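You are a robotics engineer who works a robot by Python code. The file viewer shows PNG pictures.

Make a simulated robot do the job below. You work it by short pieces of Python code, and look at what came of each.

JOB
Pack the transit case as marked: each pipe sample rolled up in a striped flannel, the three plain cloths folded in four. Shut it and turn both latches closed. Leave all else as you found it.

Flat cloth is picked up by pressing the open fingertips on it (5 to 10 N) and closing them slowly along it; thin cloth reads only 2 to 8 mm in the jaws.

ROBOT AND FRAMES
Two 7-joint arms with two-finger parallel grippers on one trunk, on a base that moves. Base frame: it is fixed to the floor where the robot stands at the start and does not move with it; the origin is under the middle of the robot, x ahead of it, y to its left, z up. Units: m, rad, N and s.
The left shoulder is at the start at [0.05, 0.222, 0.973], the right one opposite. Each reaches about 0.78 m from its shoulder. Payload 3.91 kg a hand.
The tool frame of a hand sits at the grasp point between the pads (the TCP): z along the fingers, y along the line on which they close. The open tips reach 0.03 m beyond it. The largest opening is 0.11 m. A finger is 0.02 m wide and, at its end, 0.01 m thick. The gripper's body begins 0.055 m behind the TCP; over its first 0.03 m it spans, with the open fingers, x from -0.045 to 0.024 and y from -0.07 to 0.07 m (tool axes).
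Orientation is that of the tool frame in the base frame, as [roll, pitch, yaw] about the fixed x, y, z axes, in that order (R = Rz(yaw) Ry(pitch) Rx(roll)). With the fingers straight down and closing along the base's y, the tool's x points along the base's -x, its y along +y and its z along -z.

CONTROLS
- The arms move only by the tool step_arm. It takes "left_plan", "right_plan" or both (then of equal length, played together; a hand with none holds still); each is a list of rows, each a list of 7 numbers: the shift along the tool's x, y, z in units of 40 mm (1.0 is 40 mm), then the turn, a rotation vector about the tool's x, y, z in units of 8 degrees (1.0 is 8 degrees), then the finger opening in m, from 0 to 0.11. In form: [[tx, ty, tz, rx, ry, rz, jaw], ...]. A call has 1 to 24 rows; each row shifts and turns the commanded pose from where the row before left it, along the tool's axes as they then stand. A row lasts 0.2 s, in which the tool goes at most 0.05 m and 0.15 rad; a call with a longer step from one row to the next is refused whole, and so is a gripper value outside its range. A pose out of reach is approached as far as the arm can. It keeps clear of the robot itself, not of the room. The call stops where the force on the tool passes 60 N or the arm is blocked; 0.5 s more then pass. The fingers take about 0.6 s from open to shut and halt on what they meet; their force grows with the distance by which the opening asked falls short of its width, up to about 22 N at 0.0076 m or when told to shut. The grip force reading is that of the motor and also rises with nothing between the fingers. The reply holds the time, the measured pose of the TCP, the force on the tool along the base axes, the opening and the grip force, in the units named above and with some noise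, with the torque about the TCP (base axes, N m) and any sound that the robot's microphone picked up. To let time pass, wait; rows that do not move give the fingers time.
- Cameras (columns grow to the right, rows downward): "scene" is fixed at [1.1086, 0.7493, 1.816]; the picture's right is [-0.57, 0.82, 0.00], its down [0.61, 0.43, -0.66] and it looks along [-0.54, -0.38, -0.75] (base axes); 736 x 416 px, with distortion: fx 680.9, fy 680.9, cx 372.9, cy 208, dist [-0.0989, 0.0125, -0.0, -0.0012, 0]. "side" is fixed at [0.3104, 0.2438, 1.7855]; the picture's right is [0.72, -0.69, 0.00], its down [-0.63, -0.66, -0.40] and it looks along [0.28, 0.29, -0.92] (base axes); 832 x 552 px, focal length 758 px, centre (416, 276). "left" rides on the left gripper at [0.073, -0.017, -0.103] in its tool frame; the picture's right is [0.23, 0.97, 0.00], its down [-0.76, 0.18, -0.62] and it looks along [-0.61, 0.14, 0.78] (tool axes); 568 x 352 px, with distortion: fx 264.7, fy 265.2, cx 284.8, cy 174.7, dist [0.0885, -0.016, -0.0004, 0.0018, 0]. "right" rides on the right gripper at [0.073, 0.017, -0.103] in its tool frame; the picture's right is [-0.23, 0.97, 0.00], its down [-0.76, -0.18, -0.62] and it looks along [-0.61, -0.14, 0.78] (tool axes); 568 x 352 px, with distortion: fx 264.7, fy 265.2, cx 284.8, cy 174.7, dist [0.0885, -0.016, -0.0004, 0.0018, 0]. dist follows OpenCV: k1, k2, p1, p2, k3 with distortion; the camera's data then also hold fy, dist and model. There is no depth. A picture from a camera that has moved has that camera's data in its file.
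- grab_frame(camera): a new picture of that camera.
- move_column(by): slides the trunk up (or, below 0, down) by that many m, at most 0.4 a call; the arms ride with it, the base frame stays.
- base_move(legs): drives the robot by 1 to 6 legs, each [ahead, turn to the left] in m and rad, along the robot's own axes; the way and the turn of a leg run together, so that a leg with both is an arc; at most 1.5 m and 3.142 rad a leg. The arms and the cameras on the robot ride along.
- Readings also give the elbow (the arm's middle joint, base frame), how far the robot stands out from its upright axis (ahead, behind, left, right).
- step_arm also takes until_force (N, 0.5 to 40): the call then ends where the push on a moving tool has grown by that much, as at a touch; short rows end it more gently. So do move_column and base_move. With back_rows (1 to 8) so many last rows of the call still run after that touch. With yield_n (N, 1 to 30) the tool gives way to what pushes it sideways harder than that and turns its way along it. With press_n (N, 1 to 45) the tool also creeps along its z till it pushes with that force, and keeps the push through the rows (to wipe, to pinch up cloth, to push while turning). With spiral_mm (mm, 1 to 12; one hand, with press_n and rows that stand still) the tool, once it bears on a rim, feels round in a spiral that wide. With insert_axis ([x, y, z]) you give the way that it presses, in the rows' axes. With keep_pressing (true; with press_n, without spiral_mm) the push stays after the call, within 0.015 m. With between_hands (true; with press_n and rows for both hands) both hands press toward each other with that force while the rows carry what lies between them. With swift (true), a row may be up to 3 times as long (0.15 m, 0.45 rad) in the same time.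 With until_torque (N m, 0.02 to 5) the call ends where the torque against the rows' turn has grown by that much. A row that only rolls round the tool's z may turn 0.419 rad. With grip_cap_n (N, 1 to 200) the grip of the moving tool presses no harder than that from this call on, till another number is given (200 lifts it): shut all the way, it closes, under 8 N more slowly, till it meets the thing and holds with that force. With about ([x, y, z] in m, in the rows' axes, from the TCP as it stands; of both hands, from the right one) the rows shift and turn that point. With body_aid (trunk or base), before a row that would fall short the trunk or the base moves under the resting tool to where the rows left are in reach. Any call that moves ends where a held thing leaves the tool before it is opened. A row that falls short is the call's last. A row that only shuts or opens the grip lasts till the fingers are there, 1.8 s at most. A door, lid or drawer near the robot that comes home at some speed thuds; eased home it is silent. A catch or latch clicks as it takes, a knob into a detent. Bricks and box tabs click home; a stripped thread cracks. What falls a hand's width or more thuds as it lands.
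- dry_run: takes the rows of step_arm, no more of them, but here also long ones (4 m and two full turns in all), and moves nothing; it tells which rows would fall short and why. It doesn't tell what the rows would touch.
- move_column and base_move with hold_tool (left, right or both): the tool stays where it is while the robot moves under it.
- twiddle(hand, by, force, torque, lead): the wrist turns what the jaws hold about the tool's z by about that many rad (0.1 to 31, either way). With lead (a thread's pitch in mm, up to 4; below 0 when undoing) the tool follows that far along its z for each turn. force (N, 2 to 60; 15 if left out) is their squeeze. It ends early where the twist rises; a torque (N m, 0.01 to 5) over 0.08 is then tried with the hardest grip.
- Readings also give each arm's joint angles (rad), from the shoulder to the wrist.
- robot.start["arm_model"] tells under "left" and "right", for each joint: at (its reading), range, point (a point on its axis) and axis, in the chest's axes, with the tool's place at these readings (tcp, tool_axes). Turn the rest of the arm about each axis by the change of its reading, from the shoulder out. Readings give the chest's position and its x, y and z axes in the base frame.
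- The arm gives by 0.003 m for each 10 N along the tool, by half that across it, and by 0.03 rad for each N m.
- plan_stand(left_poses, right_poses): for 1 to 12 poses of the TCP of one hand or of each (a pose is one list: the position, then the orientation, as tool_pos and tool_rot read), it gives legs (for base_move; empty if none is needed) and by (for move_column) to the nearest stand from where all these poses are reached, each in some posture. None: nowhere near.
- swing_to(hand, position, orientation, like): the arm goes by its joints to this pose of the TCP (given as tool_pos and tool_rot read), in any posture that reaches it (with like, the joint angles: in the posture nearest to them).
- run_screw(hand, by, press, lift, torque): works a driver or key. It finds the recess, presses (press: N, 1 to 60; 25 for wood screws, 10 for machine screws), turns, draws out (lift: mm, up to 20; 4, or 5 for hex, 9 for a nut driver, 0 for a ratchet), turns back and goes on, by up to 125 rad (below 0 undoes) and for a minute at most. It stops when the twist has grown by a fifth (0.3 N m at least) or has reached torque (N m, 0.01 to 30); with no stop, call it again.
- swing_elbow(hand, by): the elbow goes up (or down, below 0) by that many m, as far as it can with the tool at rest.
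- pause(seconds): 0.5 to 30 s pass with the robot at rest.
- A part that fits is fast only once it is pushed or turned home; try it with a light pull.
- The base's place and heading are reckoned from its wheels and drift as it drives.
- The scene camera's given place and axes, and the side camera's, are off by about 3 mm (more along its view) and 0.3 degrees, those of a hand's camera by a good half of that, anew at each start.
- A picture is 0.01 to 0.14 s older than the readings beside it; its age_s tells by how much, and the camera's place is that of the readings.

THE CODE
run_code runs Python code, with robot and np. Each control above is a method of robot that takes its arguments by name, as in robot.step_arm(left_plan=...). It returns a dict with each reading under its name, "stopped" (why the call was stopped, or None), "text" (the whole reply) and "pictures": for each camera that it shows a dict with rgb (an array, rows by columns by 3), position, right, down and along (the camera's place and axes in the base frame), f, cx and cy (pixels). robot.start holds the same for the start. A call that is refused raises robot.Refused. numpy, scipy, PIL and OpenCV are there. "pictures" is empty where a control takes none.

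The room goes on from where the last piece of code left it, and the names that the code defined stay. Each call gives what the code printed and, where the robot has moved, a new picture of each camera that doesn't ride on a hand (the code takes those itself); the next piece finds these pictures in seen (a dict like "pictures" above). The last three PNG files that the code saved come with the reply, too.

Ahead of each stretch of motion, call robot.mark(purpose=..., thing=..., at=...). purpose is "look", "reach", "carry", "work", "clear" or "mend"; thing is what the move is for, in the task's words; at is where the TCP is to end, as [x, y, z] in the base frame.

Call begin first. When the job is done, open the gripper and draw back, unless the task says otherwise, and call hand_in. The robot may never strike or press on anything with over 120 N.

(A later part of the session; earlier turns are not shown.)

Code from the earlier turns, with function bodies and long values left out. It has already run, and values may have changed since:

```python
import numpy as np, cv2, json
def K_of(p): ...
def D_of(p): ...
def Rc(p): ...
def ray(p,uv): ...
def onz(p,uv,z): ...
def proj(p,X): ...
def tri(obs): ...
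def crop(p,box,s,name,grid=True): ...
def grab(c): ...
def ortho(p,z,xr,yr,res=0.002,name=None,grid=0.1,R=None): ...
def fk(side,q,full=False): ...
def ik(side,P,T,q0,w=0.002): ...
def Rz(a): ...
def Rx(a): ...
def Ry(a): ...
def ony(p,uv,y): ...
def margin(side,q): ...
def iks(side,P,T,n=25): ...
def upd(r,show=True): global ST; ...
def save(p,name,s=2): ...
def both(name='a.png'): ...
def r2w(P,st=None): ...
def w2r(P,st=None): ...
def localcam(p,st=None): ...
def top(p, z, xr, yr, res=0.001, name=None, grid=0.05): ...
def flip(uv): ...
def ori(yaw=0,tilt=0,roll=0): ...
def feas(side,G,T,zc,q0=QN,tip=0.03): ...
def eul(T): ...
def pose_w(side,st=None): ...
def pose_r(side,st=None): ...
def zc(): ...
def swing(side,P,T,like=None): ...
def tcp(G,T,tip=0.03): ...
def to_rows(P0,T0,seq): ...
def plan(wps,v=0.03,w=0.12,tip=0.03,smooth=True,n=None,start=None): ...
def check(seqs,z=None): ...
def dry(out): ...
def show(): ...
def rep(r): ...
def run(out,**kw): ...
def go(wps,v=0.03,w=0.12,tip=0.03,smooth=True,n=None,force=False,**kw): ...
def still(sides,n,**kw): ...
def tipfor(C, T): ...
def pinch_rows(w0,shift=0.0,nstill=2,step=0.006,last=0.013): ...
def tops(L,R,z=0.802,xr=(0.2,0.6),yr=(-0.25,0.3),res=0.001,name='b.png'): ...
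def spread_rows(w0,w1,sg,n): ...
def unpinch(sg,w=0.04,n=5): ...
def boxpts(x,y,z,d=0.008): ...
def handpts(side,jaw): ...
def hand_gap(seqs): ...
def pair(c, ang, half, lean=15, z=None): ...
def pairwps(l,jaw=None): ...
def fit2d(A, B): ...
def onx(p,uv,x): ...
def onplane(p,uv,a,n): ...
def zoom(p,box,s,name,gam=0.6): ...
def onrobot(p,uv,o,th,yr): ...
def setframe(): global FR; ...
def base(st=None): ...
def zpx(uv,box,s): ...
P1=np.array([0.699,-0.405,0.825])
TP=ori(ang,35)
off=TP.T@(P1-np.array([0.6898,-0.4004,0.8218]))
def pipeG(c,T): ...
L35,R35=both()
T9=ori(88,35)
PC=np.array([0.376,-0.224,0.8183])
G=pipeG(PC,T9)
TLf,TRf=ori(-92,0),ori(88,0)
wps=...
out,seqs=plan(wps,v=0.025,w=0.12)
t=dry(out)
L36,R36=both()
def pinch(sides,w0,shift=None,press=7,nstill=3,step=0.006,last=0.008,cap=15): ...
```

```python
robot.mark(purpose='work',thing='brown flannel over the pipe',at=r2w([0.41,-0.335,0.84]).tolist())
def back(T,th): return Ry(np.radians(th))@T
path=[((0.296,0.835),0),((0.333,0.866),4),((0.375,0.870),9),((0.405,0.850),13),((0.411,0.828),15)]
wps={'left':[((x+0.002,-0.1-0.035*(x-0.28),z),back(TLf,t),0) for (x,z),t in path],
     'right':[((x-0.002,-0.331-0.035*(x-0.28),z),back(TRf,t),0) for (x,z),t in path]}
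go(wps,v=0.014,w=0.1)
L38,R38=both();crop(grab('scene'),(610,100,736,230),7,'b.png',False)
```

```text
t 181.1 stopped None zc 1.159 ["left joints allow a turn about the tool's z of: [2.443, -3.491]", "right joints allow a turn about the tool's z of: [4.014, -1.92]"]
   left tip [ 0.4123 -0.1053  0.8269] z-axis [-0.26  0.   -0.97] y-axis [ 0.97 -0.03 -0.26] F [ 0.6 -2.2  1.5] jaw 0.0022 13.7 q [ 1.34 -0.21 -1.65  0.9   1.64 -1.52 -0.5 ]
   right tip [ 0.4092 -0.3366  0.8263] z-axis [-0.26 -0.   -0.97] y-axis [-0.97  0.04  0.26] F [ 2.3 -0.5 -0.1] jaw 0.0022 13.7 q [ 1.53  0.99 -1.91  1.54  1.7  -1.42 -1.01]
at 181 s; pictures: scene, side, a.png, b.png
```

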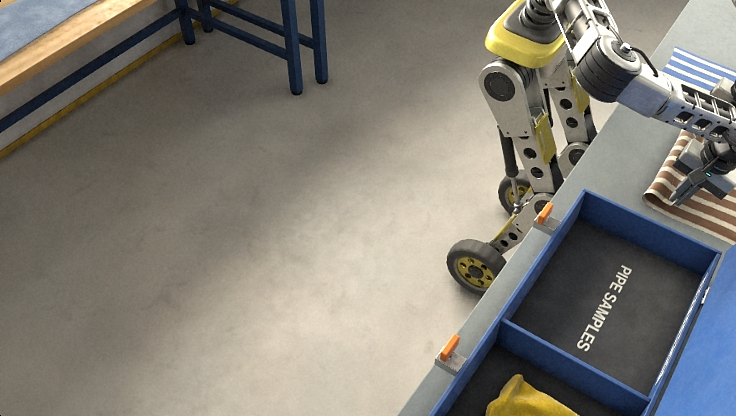

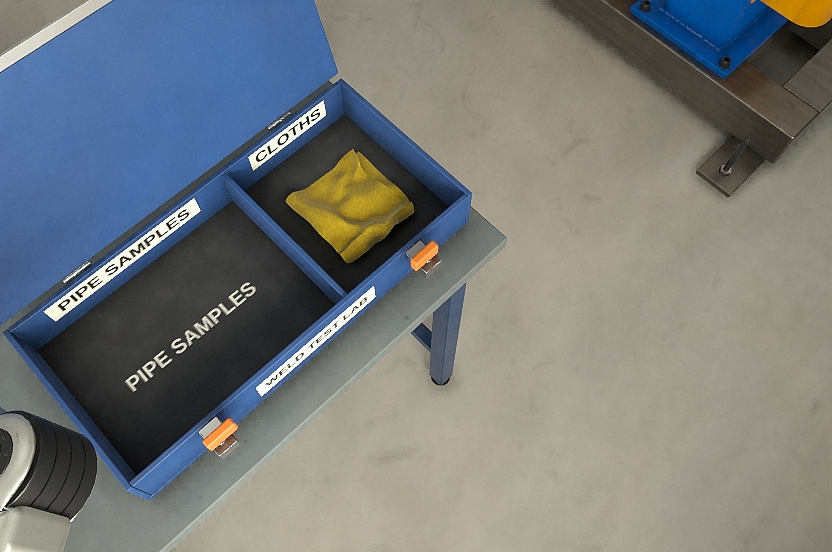

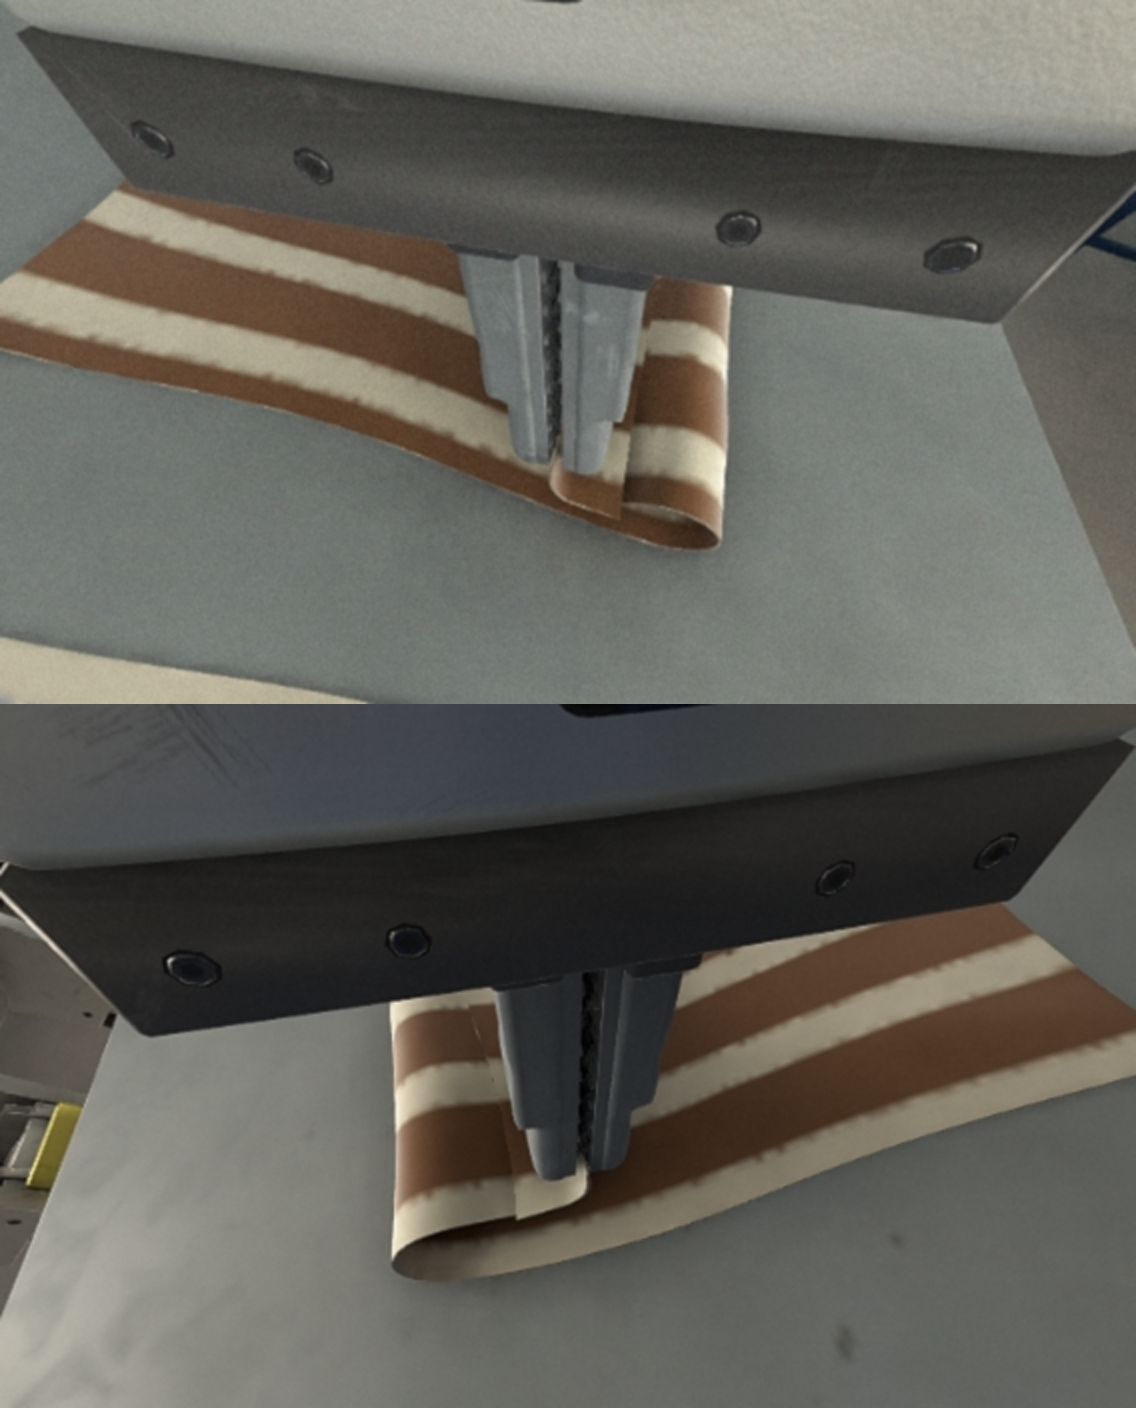

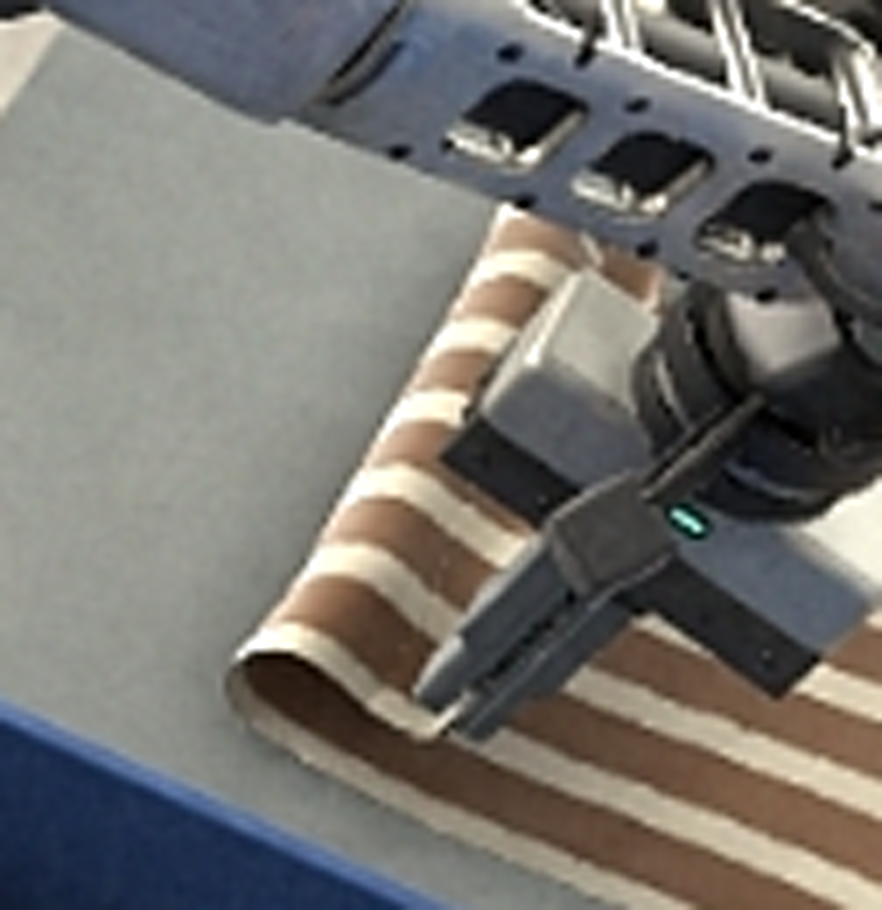

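```python
l,r=localcam(L38),localcam(R38)
print(onz(l,flip((721,535)),0.815),onz(r,flip((391,1265)),0.815))
go({'left':[((0.420,-0.1055,0.818),back(TLf,15),0),((0.420,-0.1055,0.808),back(TLf,15),0)],'right':[((0.415,-0.3365,0.818),back(TRf,15),0),((0.415,-0.3365,0.808),back(TRf,15),0)]},v=0.008,w=0.1)
La,Ra=both('c.png')
robot.mark(purpose='clear',thing='brown flannel',at=r2w([0.42,-0.335,0.90]).tolist())
go({'left':[((0.427,-0.1055,0.810),back(TLf,15),0.018),((0.433,-0.10,0.86),back(TLf,10),0.03)],'right':[((0.422,-0.3365,0.810),back(TRf,15),0.018),((0.428,-0.34,0.86),back(TRf,10),0.03)]},v=0.012,w=0.1,n=7)
L39,R39=both();crop(grab('scene'),(610,100,736,230),7,'b.png',False)
```

```text
[ 0.3579 -0.0984  0.815 ] [ 0.3495 -0.3473  0.815 ]
t 182.2 stopped None zc 1.159 ["left joints allow a turn about the tool's z of: [2.443, -3.491]", "right joints allow a turn about the tool's z of: [4.014, -1.92]"]
   left tip [ 0.4203 -0.105   0.8082] z-axis [-0.26 -0.   -0.97] y-axis [ 0.96 -0.03 -0.26] F [ 2.  -1.9  1.1] jaw 0.0022 13.3 q [ 1.3  -0.24 -1.66  0.79  1.63 -1.5  -0.57]
   right tip [ 0.4153 -0.3365  0.808 ] z-axis [-0.26 -0.   -0.97] y-axis [-0.97  0.04  0.26] F [ 1.7  1.2 -0.4] jaw 0.0022 13.3 q [ 1.49  0.96 -1.91  1.49  1.69 -1.39 -1.03]
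t 184.3 stopped None zc 1.159 ["left joints allow a turn about the tool's z of: [2.443, -3.491]", "right joints allow a turn about the tool's z of: [4.014, -1.92]"]
   left tip [ 0.4329 -0.1001  0.8605] z-axis [-0.17  0.   -0.98] y-axis [ 0.98 -0.04 -0.17] F [ 0.   0.3 -0.7] jaw 0.0307 0.0 q [ 1.42 -0.17 -1.64  0.97  1.63 -1.52 -0.47]
   right tip [ 0.4285 -0.3399  0.86  ] z-axis [-0.18  0.   -0.98] y-axis [-0.98  0.03  0.18] F [ 1.6  0.4 -2.3] jaw 0.0309 0.1 q [ 1.61  1.02 -1.89  1.58  1.68 -1.43 -1.01]
at 184 s; pictures: scene, side, c.png, a.png, b.png
```

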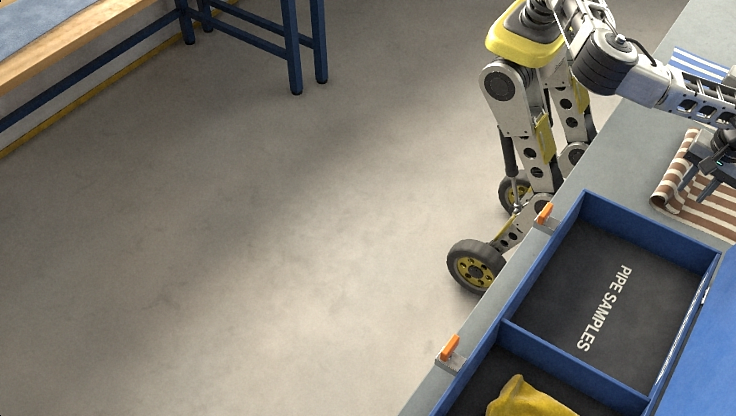

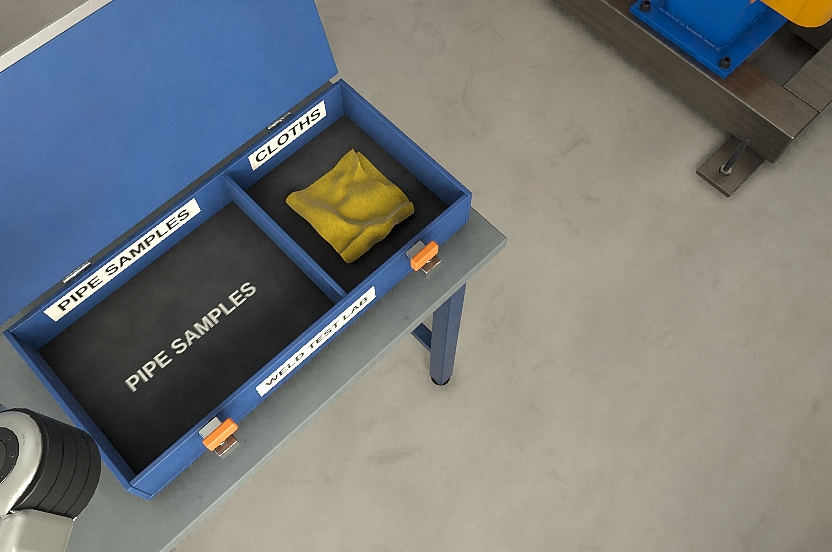

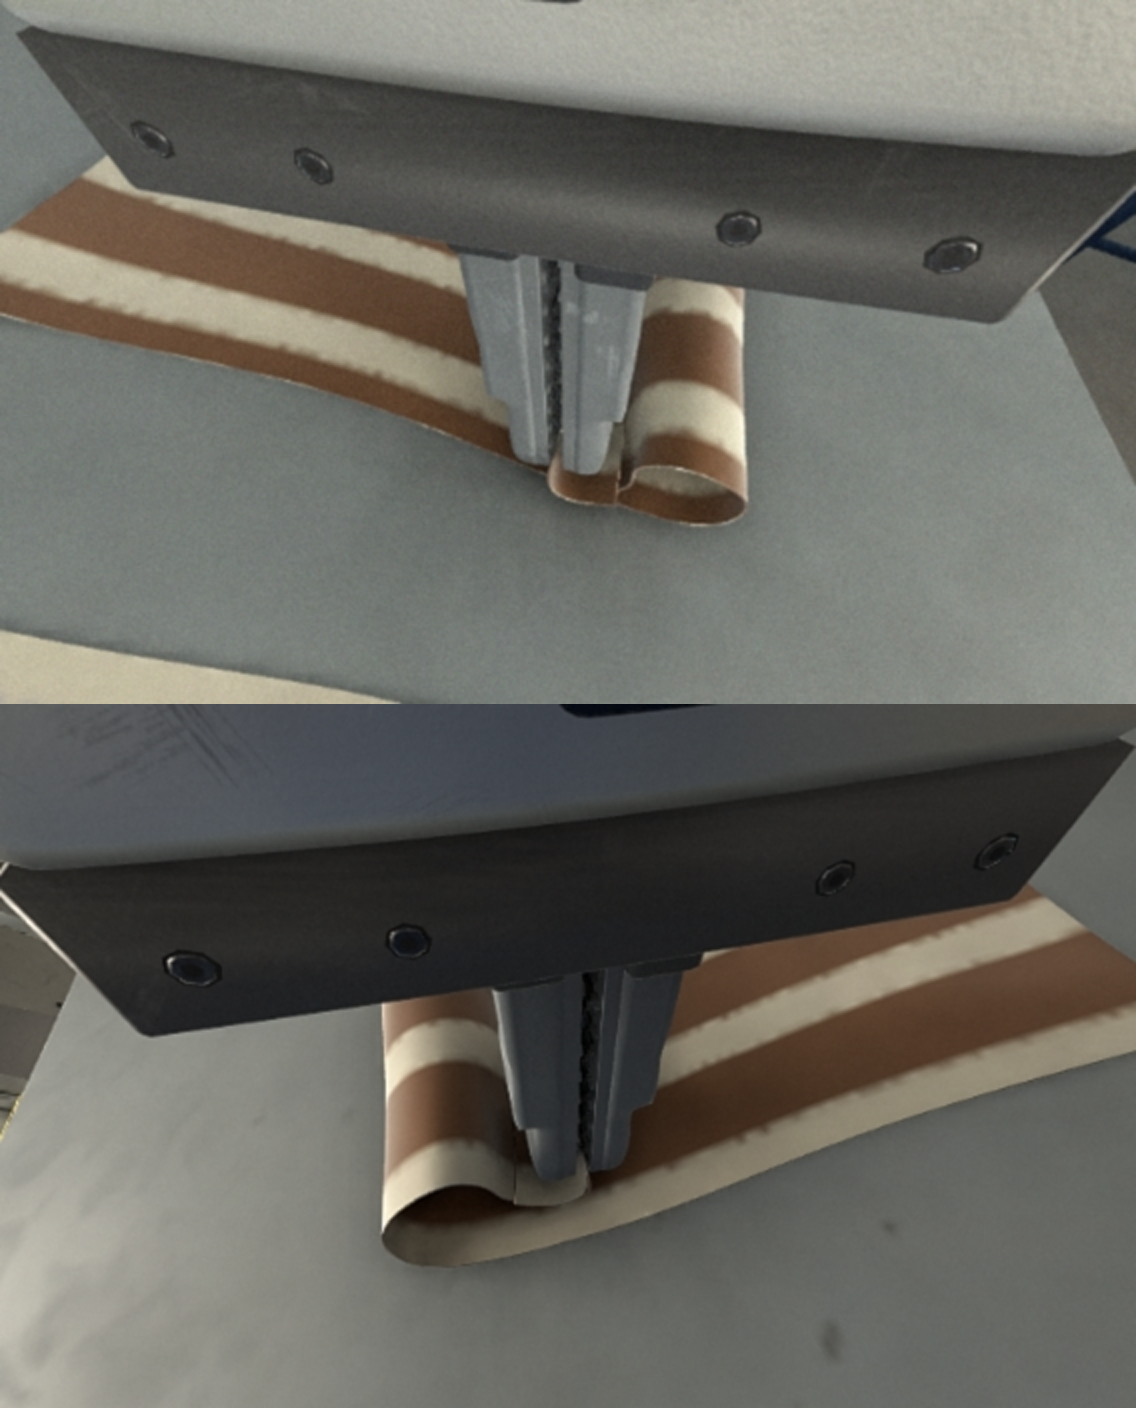

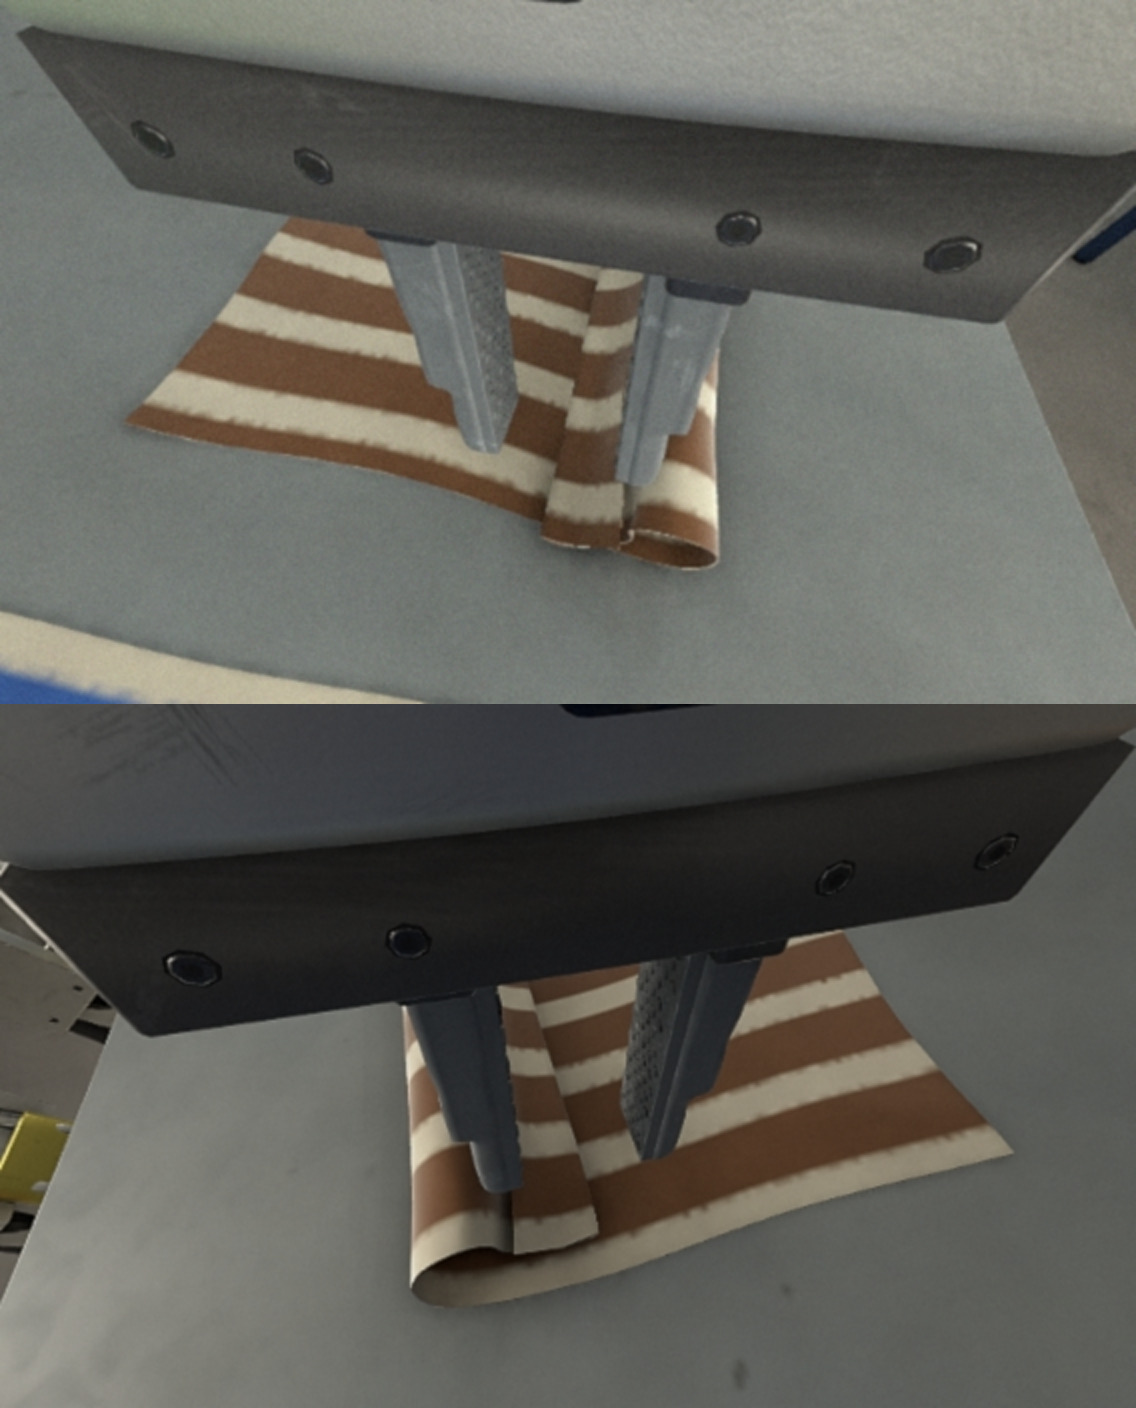

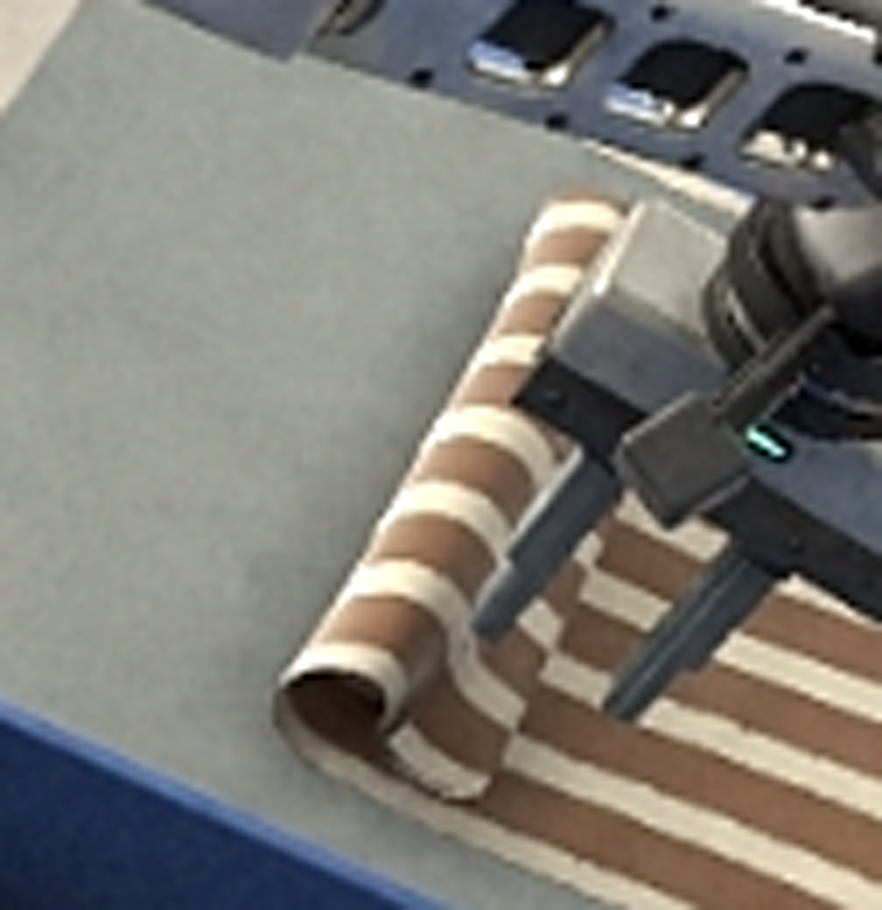

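```python
robot.mark(purpose='reach',thing='pipe in the brown flannel',at=r2w([0.355,-0.225,0.865]).tolist())
T0=ori(-2,0)
wps={'right':[((0.40,-0.30,0.885),ori(50,0),0.06),((0.36,-0.24,0.875),ori(8,0),0.09),((0.352,-0.2245,0.855),T0,0.095)],
     'left':[((0.44,-0.06,0.875),ori(-92,8),0.06),((0.445,-0.02,0.875),ori(-92,15),0.09),((0.445,-0.01,0.87),ori(-92,18),0.10)]}
out,seqs=plan(wps,v=0.03,w=0.145);print(len(out['left']),check(seqs),hand_gap(seqs).min());t=dry(out);print(t)
if 'every row' in t: run(out)
L40,R40=both();tops(L40,R40,z=0.819,xr=(0.3,0.62),yr=(-0.40,-0.05),res=0.0006)
```

```text
12 {'right': (np.float64(0.0), np.float64(0.36), array([ 1.58,  1.03, -1.9 ,  2.15,  1.4 , -1.3 ,  1.18])), 'left': (np.float64(0.0), np.float64(0.3), array([ 1.37,  0.4 , -1.57,  1.6 ,  1.52, -1.21, -0.43]))} 0.115
every row is in reach
t 187.2 stopped None zc 1.159 ["left joints allow a turn about the tool's z of: [2.443, -3.491]", "right joints allow a turn about the tool's z of: [1.745, -4.189]"]
   left tip [ 0.445  -0.0098  0.8699] z-axis [-0.01 -0.31 -0.95] y-axis [ 1.   -0.04  0.  ] F [-0.5 -3.6  2.9] jaw 0.0997 0.0 q [ 1.38  0.4  -1.58  1.6   1.52 -1.2  -0.43]
   right tip [ 0.3519 -0.2242  0.8549] z-axis [-0.  0. -1.] y-axis [0.04 1.   0.  ] F [ 1.7 -0.9  0. ] jaw 0.0949 0.1 q [ 1.58  1.03 -1.89  2.15  1.4  -1.3   1.18]
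at 187 s; pictures: scene, side, a.png, b.png
```

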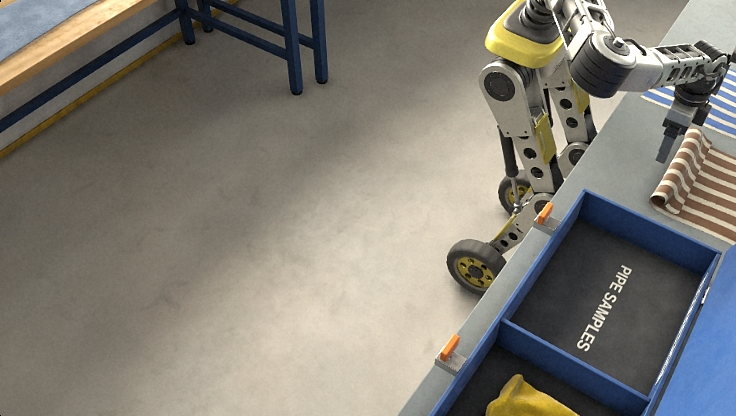

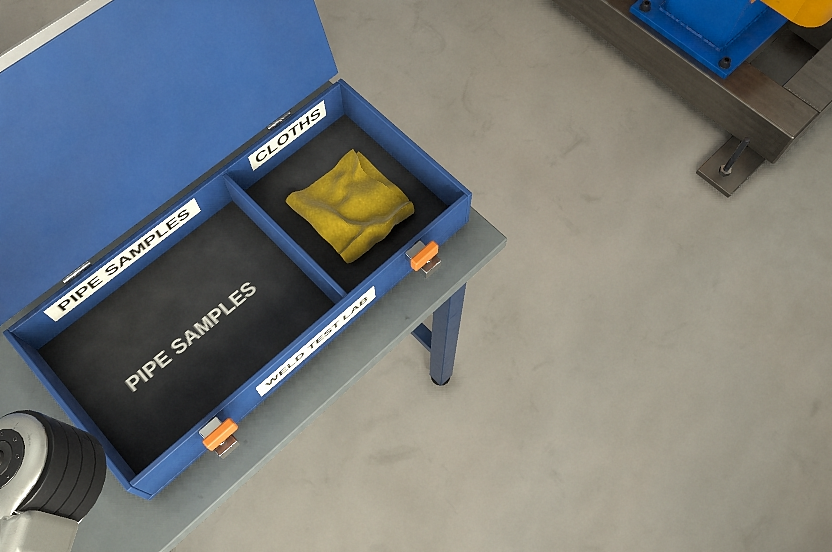

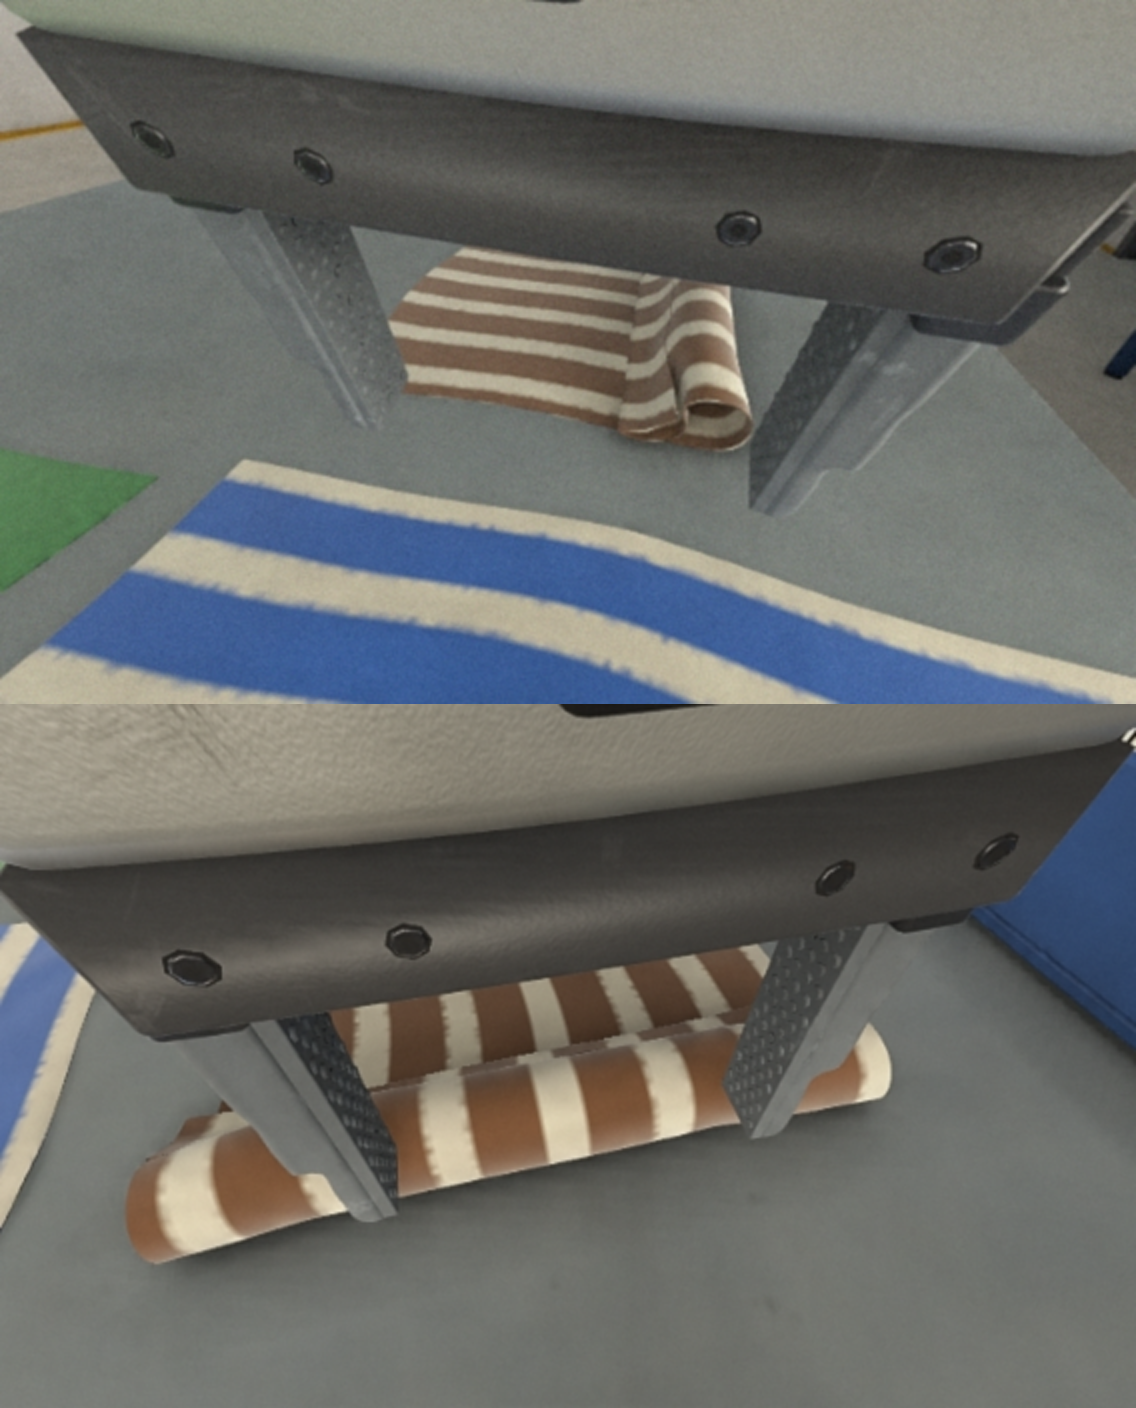

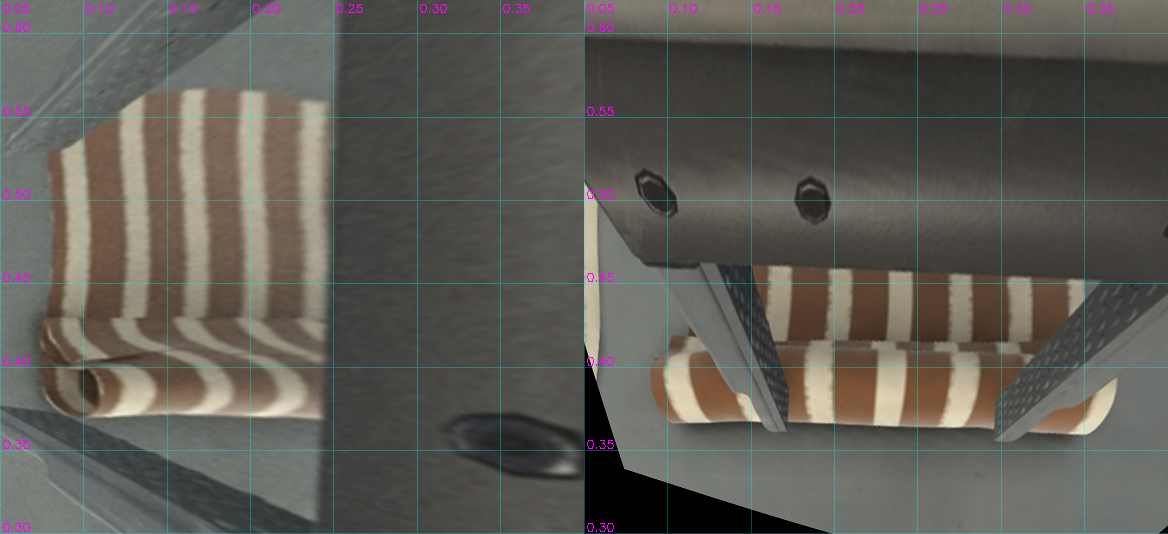

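```python
def stroke(c0,R,top,y,T,phi0=60,phi1=20,ang=-2,n=4):
    e=np.array([np.cos(np.radians(ang)),np.sin(np.radians(ang)),0]); pts=[]
    p0=np.radians(phi0);p1=np.radians(phi1);zc_=top-R;h=0.009
    for p in np.linspace(p0,0,n+1):
        c=R*(p0-p); pts.append((c-R*np.sin(p)-h,zc_+R*np.cos(p)))
    c+=2*h; pts.append((c+h,top))
    for p in (p1/2,p1): pts.append((c+R*p+R*np.sin(p)+h,zc_+R*np.cos(p)))
    return [np.array([c0,y,0])+e*s+[0,0,z] for s,z in pts],c0+c+R*p1
robot.mark(purpose='work',thing='roll the pipe up in the brown flannel',at=r2w([0.58,-0.23,0.87]).tolist())
pts,c1=stroke(0.387,0.018,0.8347,-0.2255,T0);print(np.array(pts),c1)
go({'right':[(pts[0]+[-0.003,0,0.001],T0)]},v=0.015)
go({'right':[(p,T0) for p in pts]},v=0.008,smooth=False)
L41,R41=both();tops(L41,R41,z=0.819,xr=(0.3,0.62),yr=(-0.40,-0.05),res=0.0006);crop(grab('scene'),(610,100,736,230),7,'c.png',False)
```

```text
[[ 0.3624 -0.2246  0.8257]
 [ 0.37   -0.2249  0.8294]
 [ 0.3784 -0.2252  0.8323]
 [ 0.3875 -0.2255  0.8341]
 [ 0.3968 -0.2258  0.8347]
 [ 0.4328 -0.2271  0.8347]
 [ 0.4391 -0.2273  0.8344]
 [ 0.4453 -0.2275  0.8336]] 0.43013274122871836
t 188.0 stopped None zc 1.159 ["right joints allow a turn about the tool's z of: [1.745, -4.189]"]
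   left tip [ 0.4452 -0.0097  0.8697] z-axis [-0.01 -0.31 -0.95] y-axis [ 1.   -0.04  0.  ] F [-0.4 -3.5  2.5] jaw 0.0997 0.0 q [ 1.38  0.4  -1.58  1.6   1.52 -1.21 -0.43]
   right tip [ 0.3595 -0.2245  0.8269] z-axis [ 0. -0. -1.] y-axis [ 0.04  1.   -0.  ] F [ 0.5 -3.8  0.6] jaw 0.0949 0.1 q [ 1.54  0.99 -1.94  2.09  1.35 -1.24  1.18]
t 190.9 stopped None zc 1.158 ["right joints allow a turn about the tool's z of: [2.094, -3.84]"]
   left tip [ 0.4448 -0.0096  0.8698] z-axis [-0.01 -0.31 -0.95] y-axis [ 1.   -0.04  0.  ] F [-0.5 -3.6  2.7] jaw 0.0997 0.0 q [ 1.38  0.4  -1.58  1.6   1.52 -1.21 -0.43]
   right tip [ 0.4455 -0.2268  0.8355] z-axis [-0.    0.01 -1.  ] y-axis [0.03 1.   0.01] F [ 0.4 -2.3  3.6] jaw 0.0947 0.1 q [ 1.55  0.84 -1.89  1.74  1.51 -1.24  0.93]
at 191 s; pictures: scene, side, a.png, b.png, c.png
```

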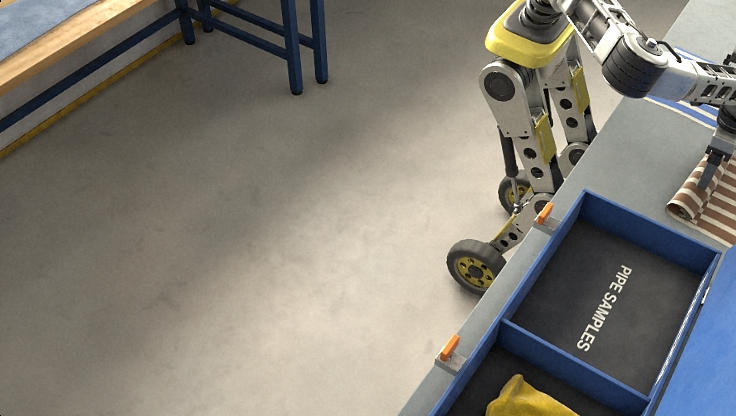

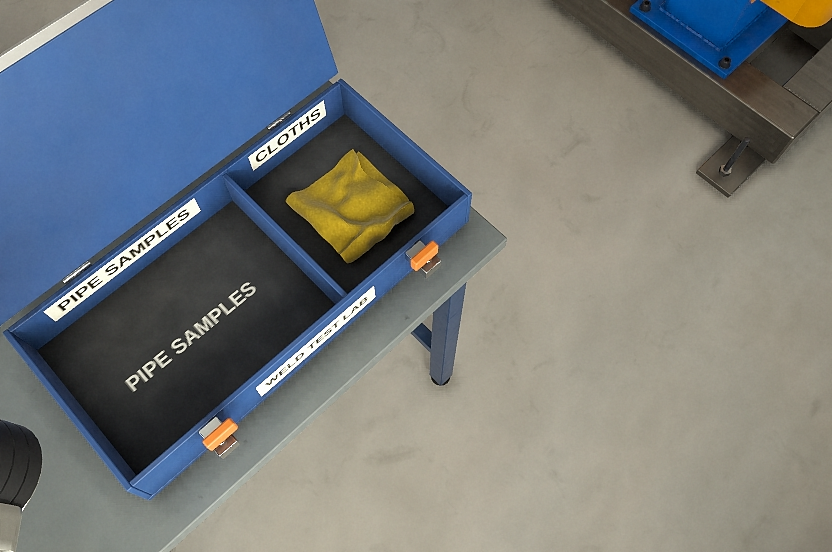

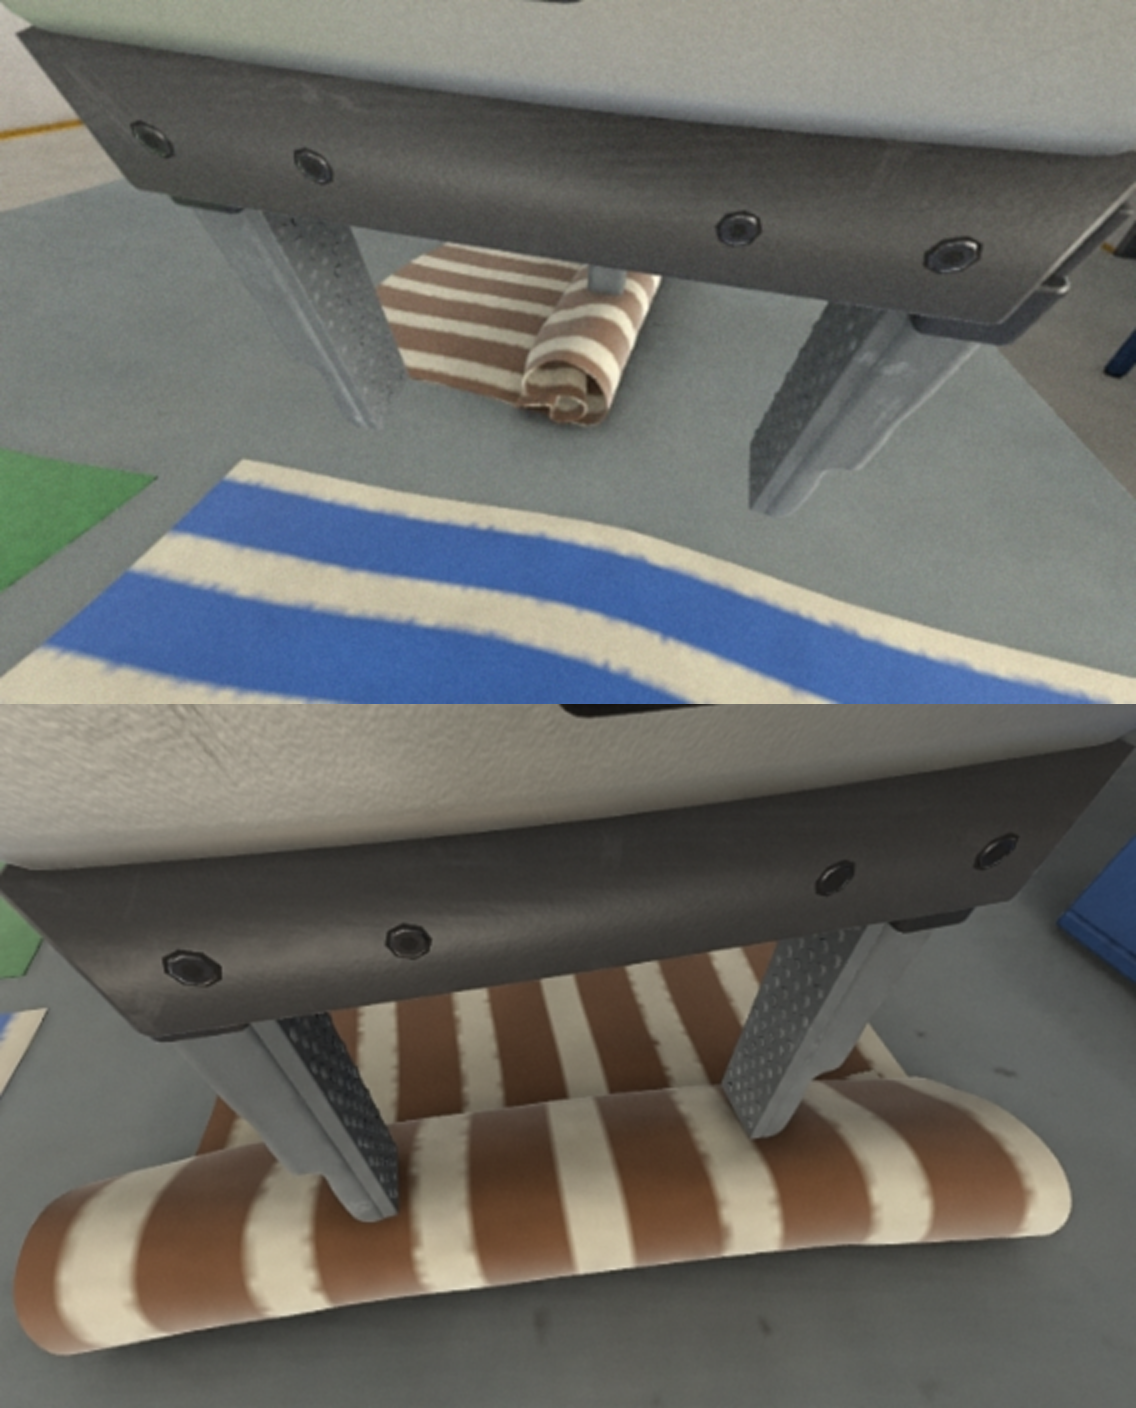

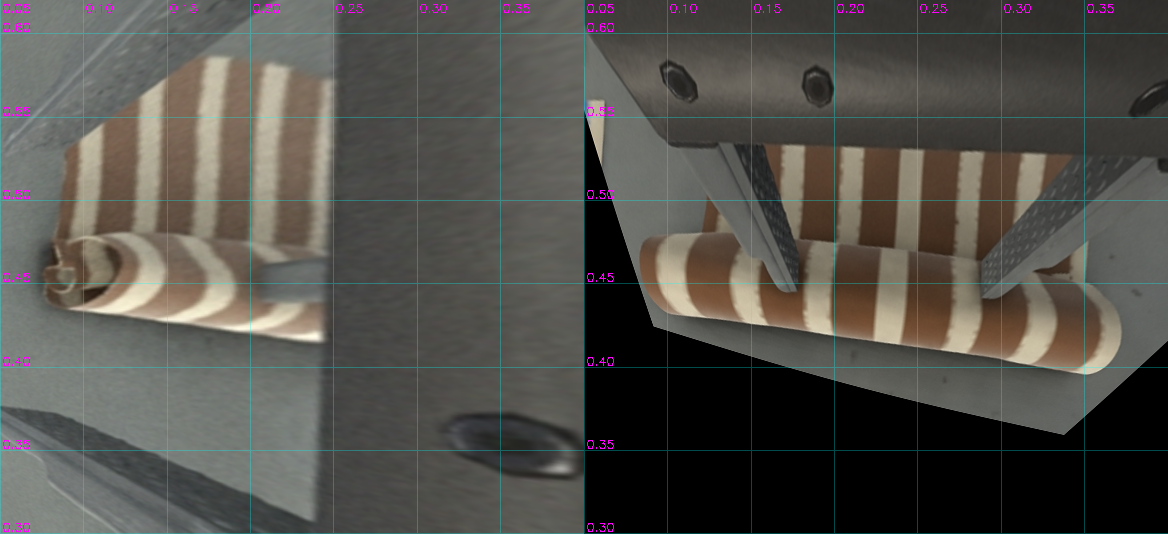

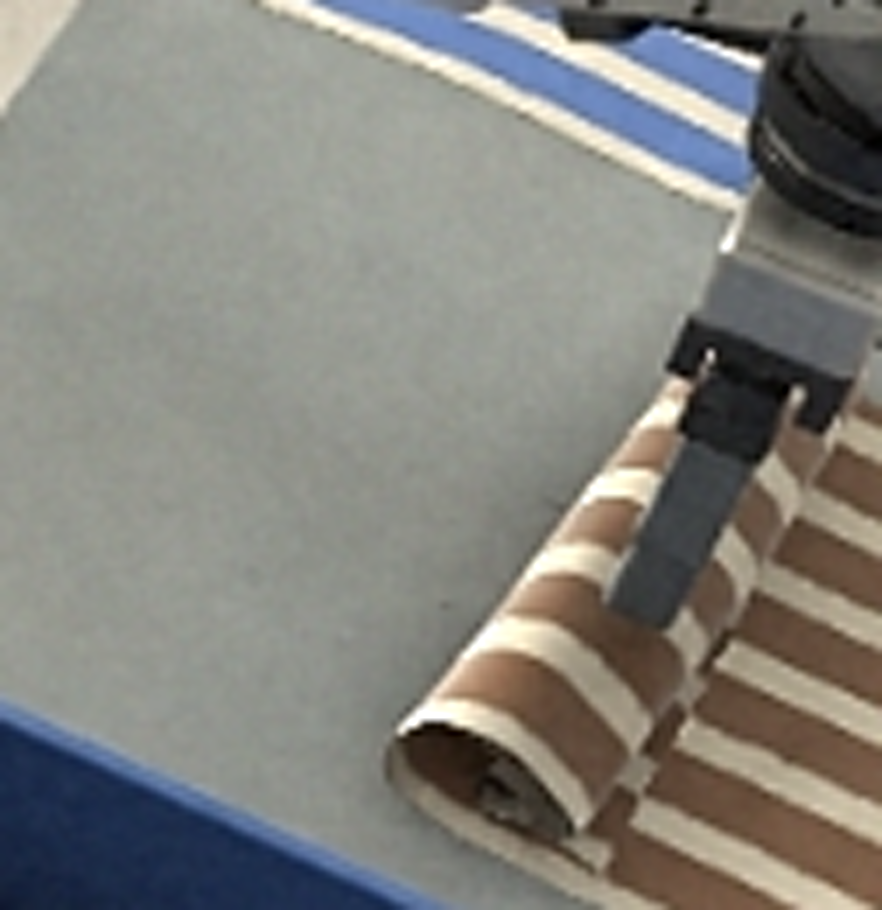

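```python
import inspect
L,R=both('now.png')
```

```text
at 191 s; pictures: now.png
```

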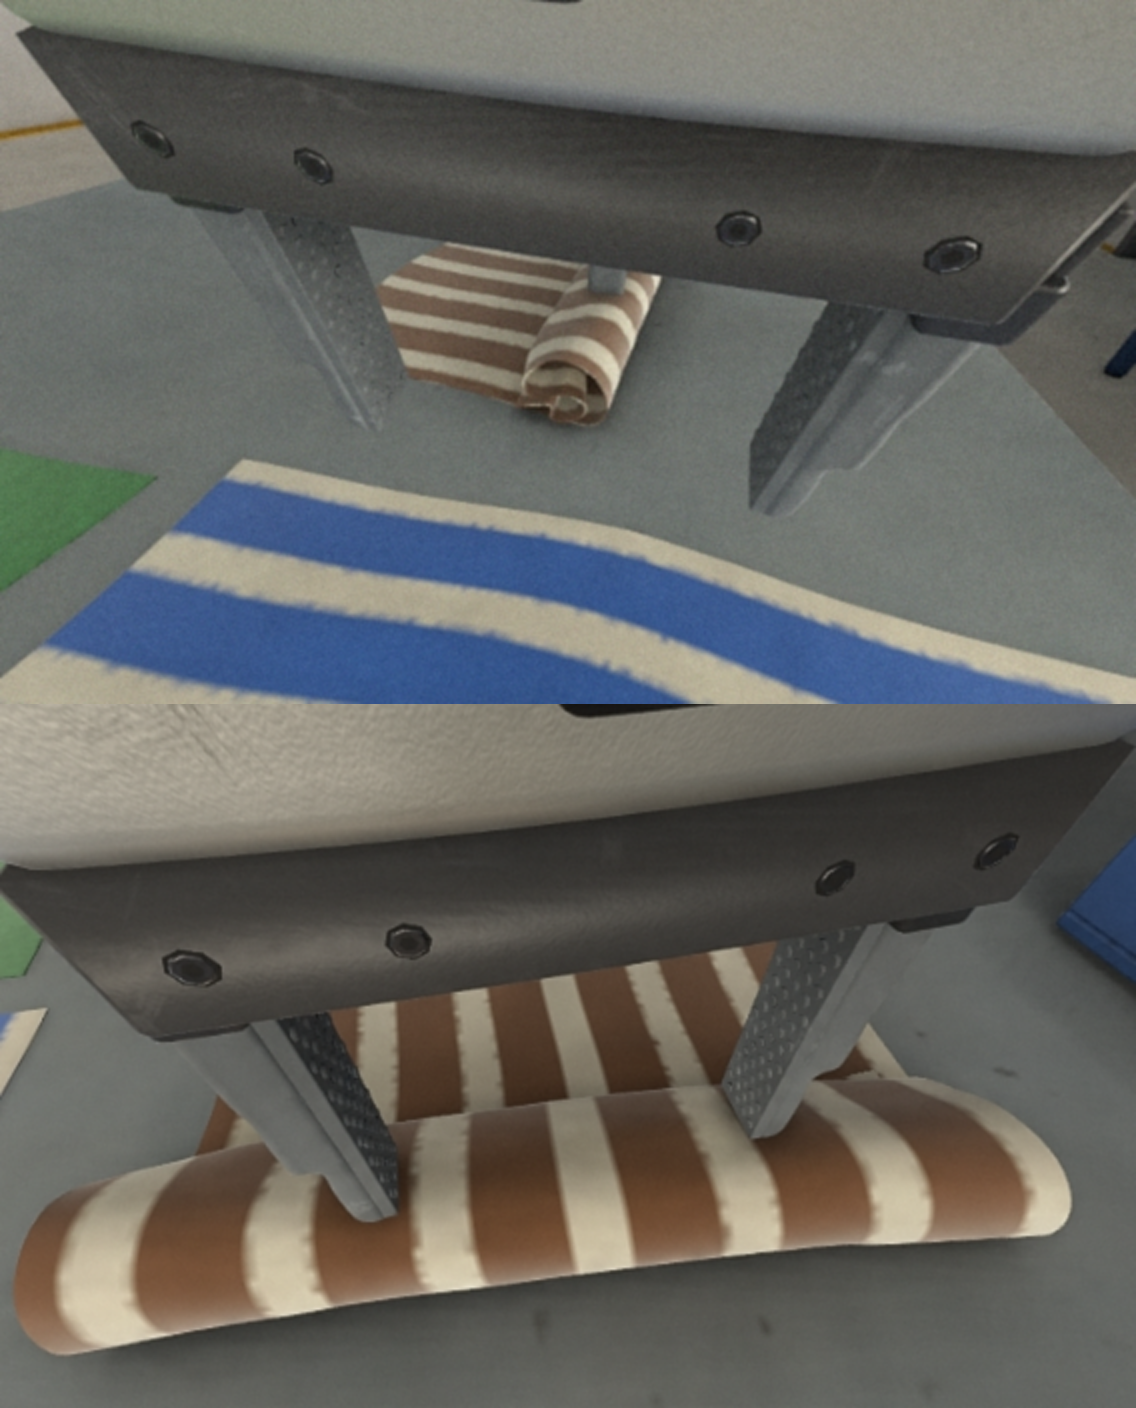

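```python
tops(L,R,z=0.819,xr=(0.35,0.65),yr=(-0.40,-0.05),res=0.0006,name='b.png')
show()
```

```text
   left tip [ 0.4448 -0.0096  0.8698] z-axis [-0.01 -0.31 -0.95] y-axis [ 1.   -0.04  0.  ] F [-0.5 -3.6  2.7] jaw 0.0997 0.0 q [ 1.38  0.4  -1.58  1.6   1.52 -1.21 -0.43]
   right tip [ 0.4455 -0.2268  0.8355] z-axis [-0.    0.01 -1.  ] y-axis [0.03 1.   0.01] F [ 0.4 -2.3  3.6] jaw 0.0947 0.1 q [ 1.55  0.84 -1.89  1.74  1.51 -1.24  0.93]
at 191 s; pictures: b.png
```

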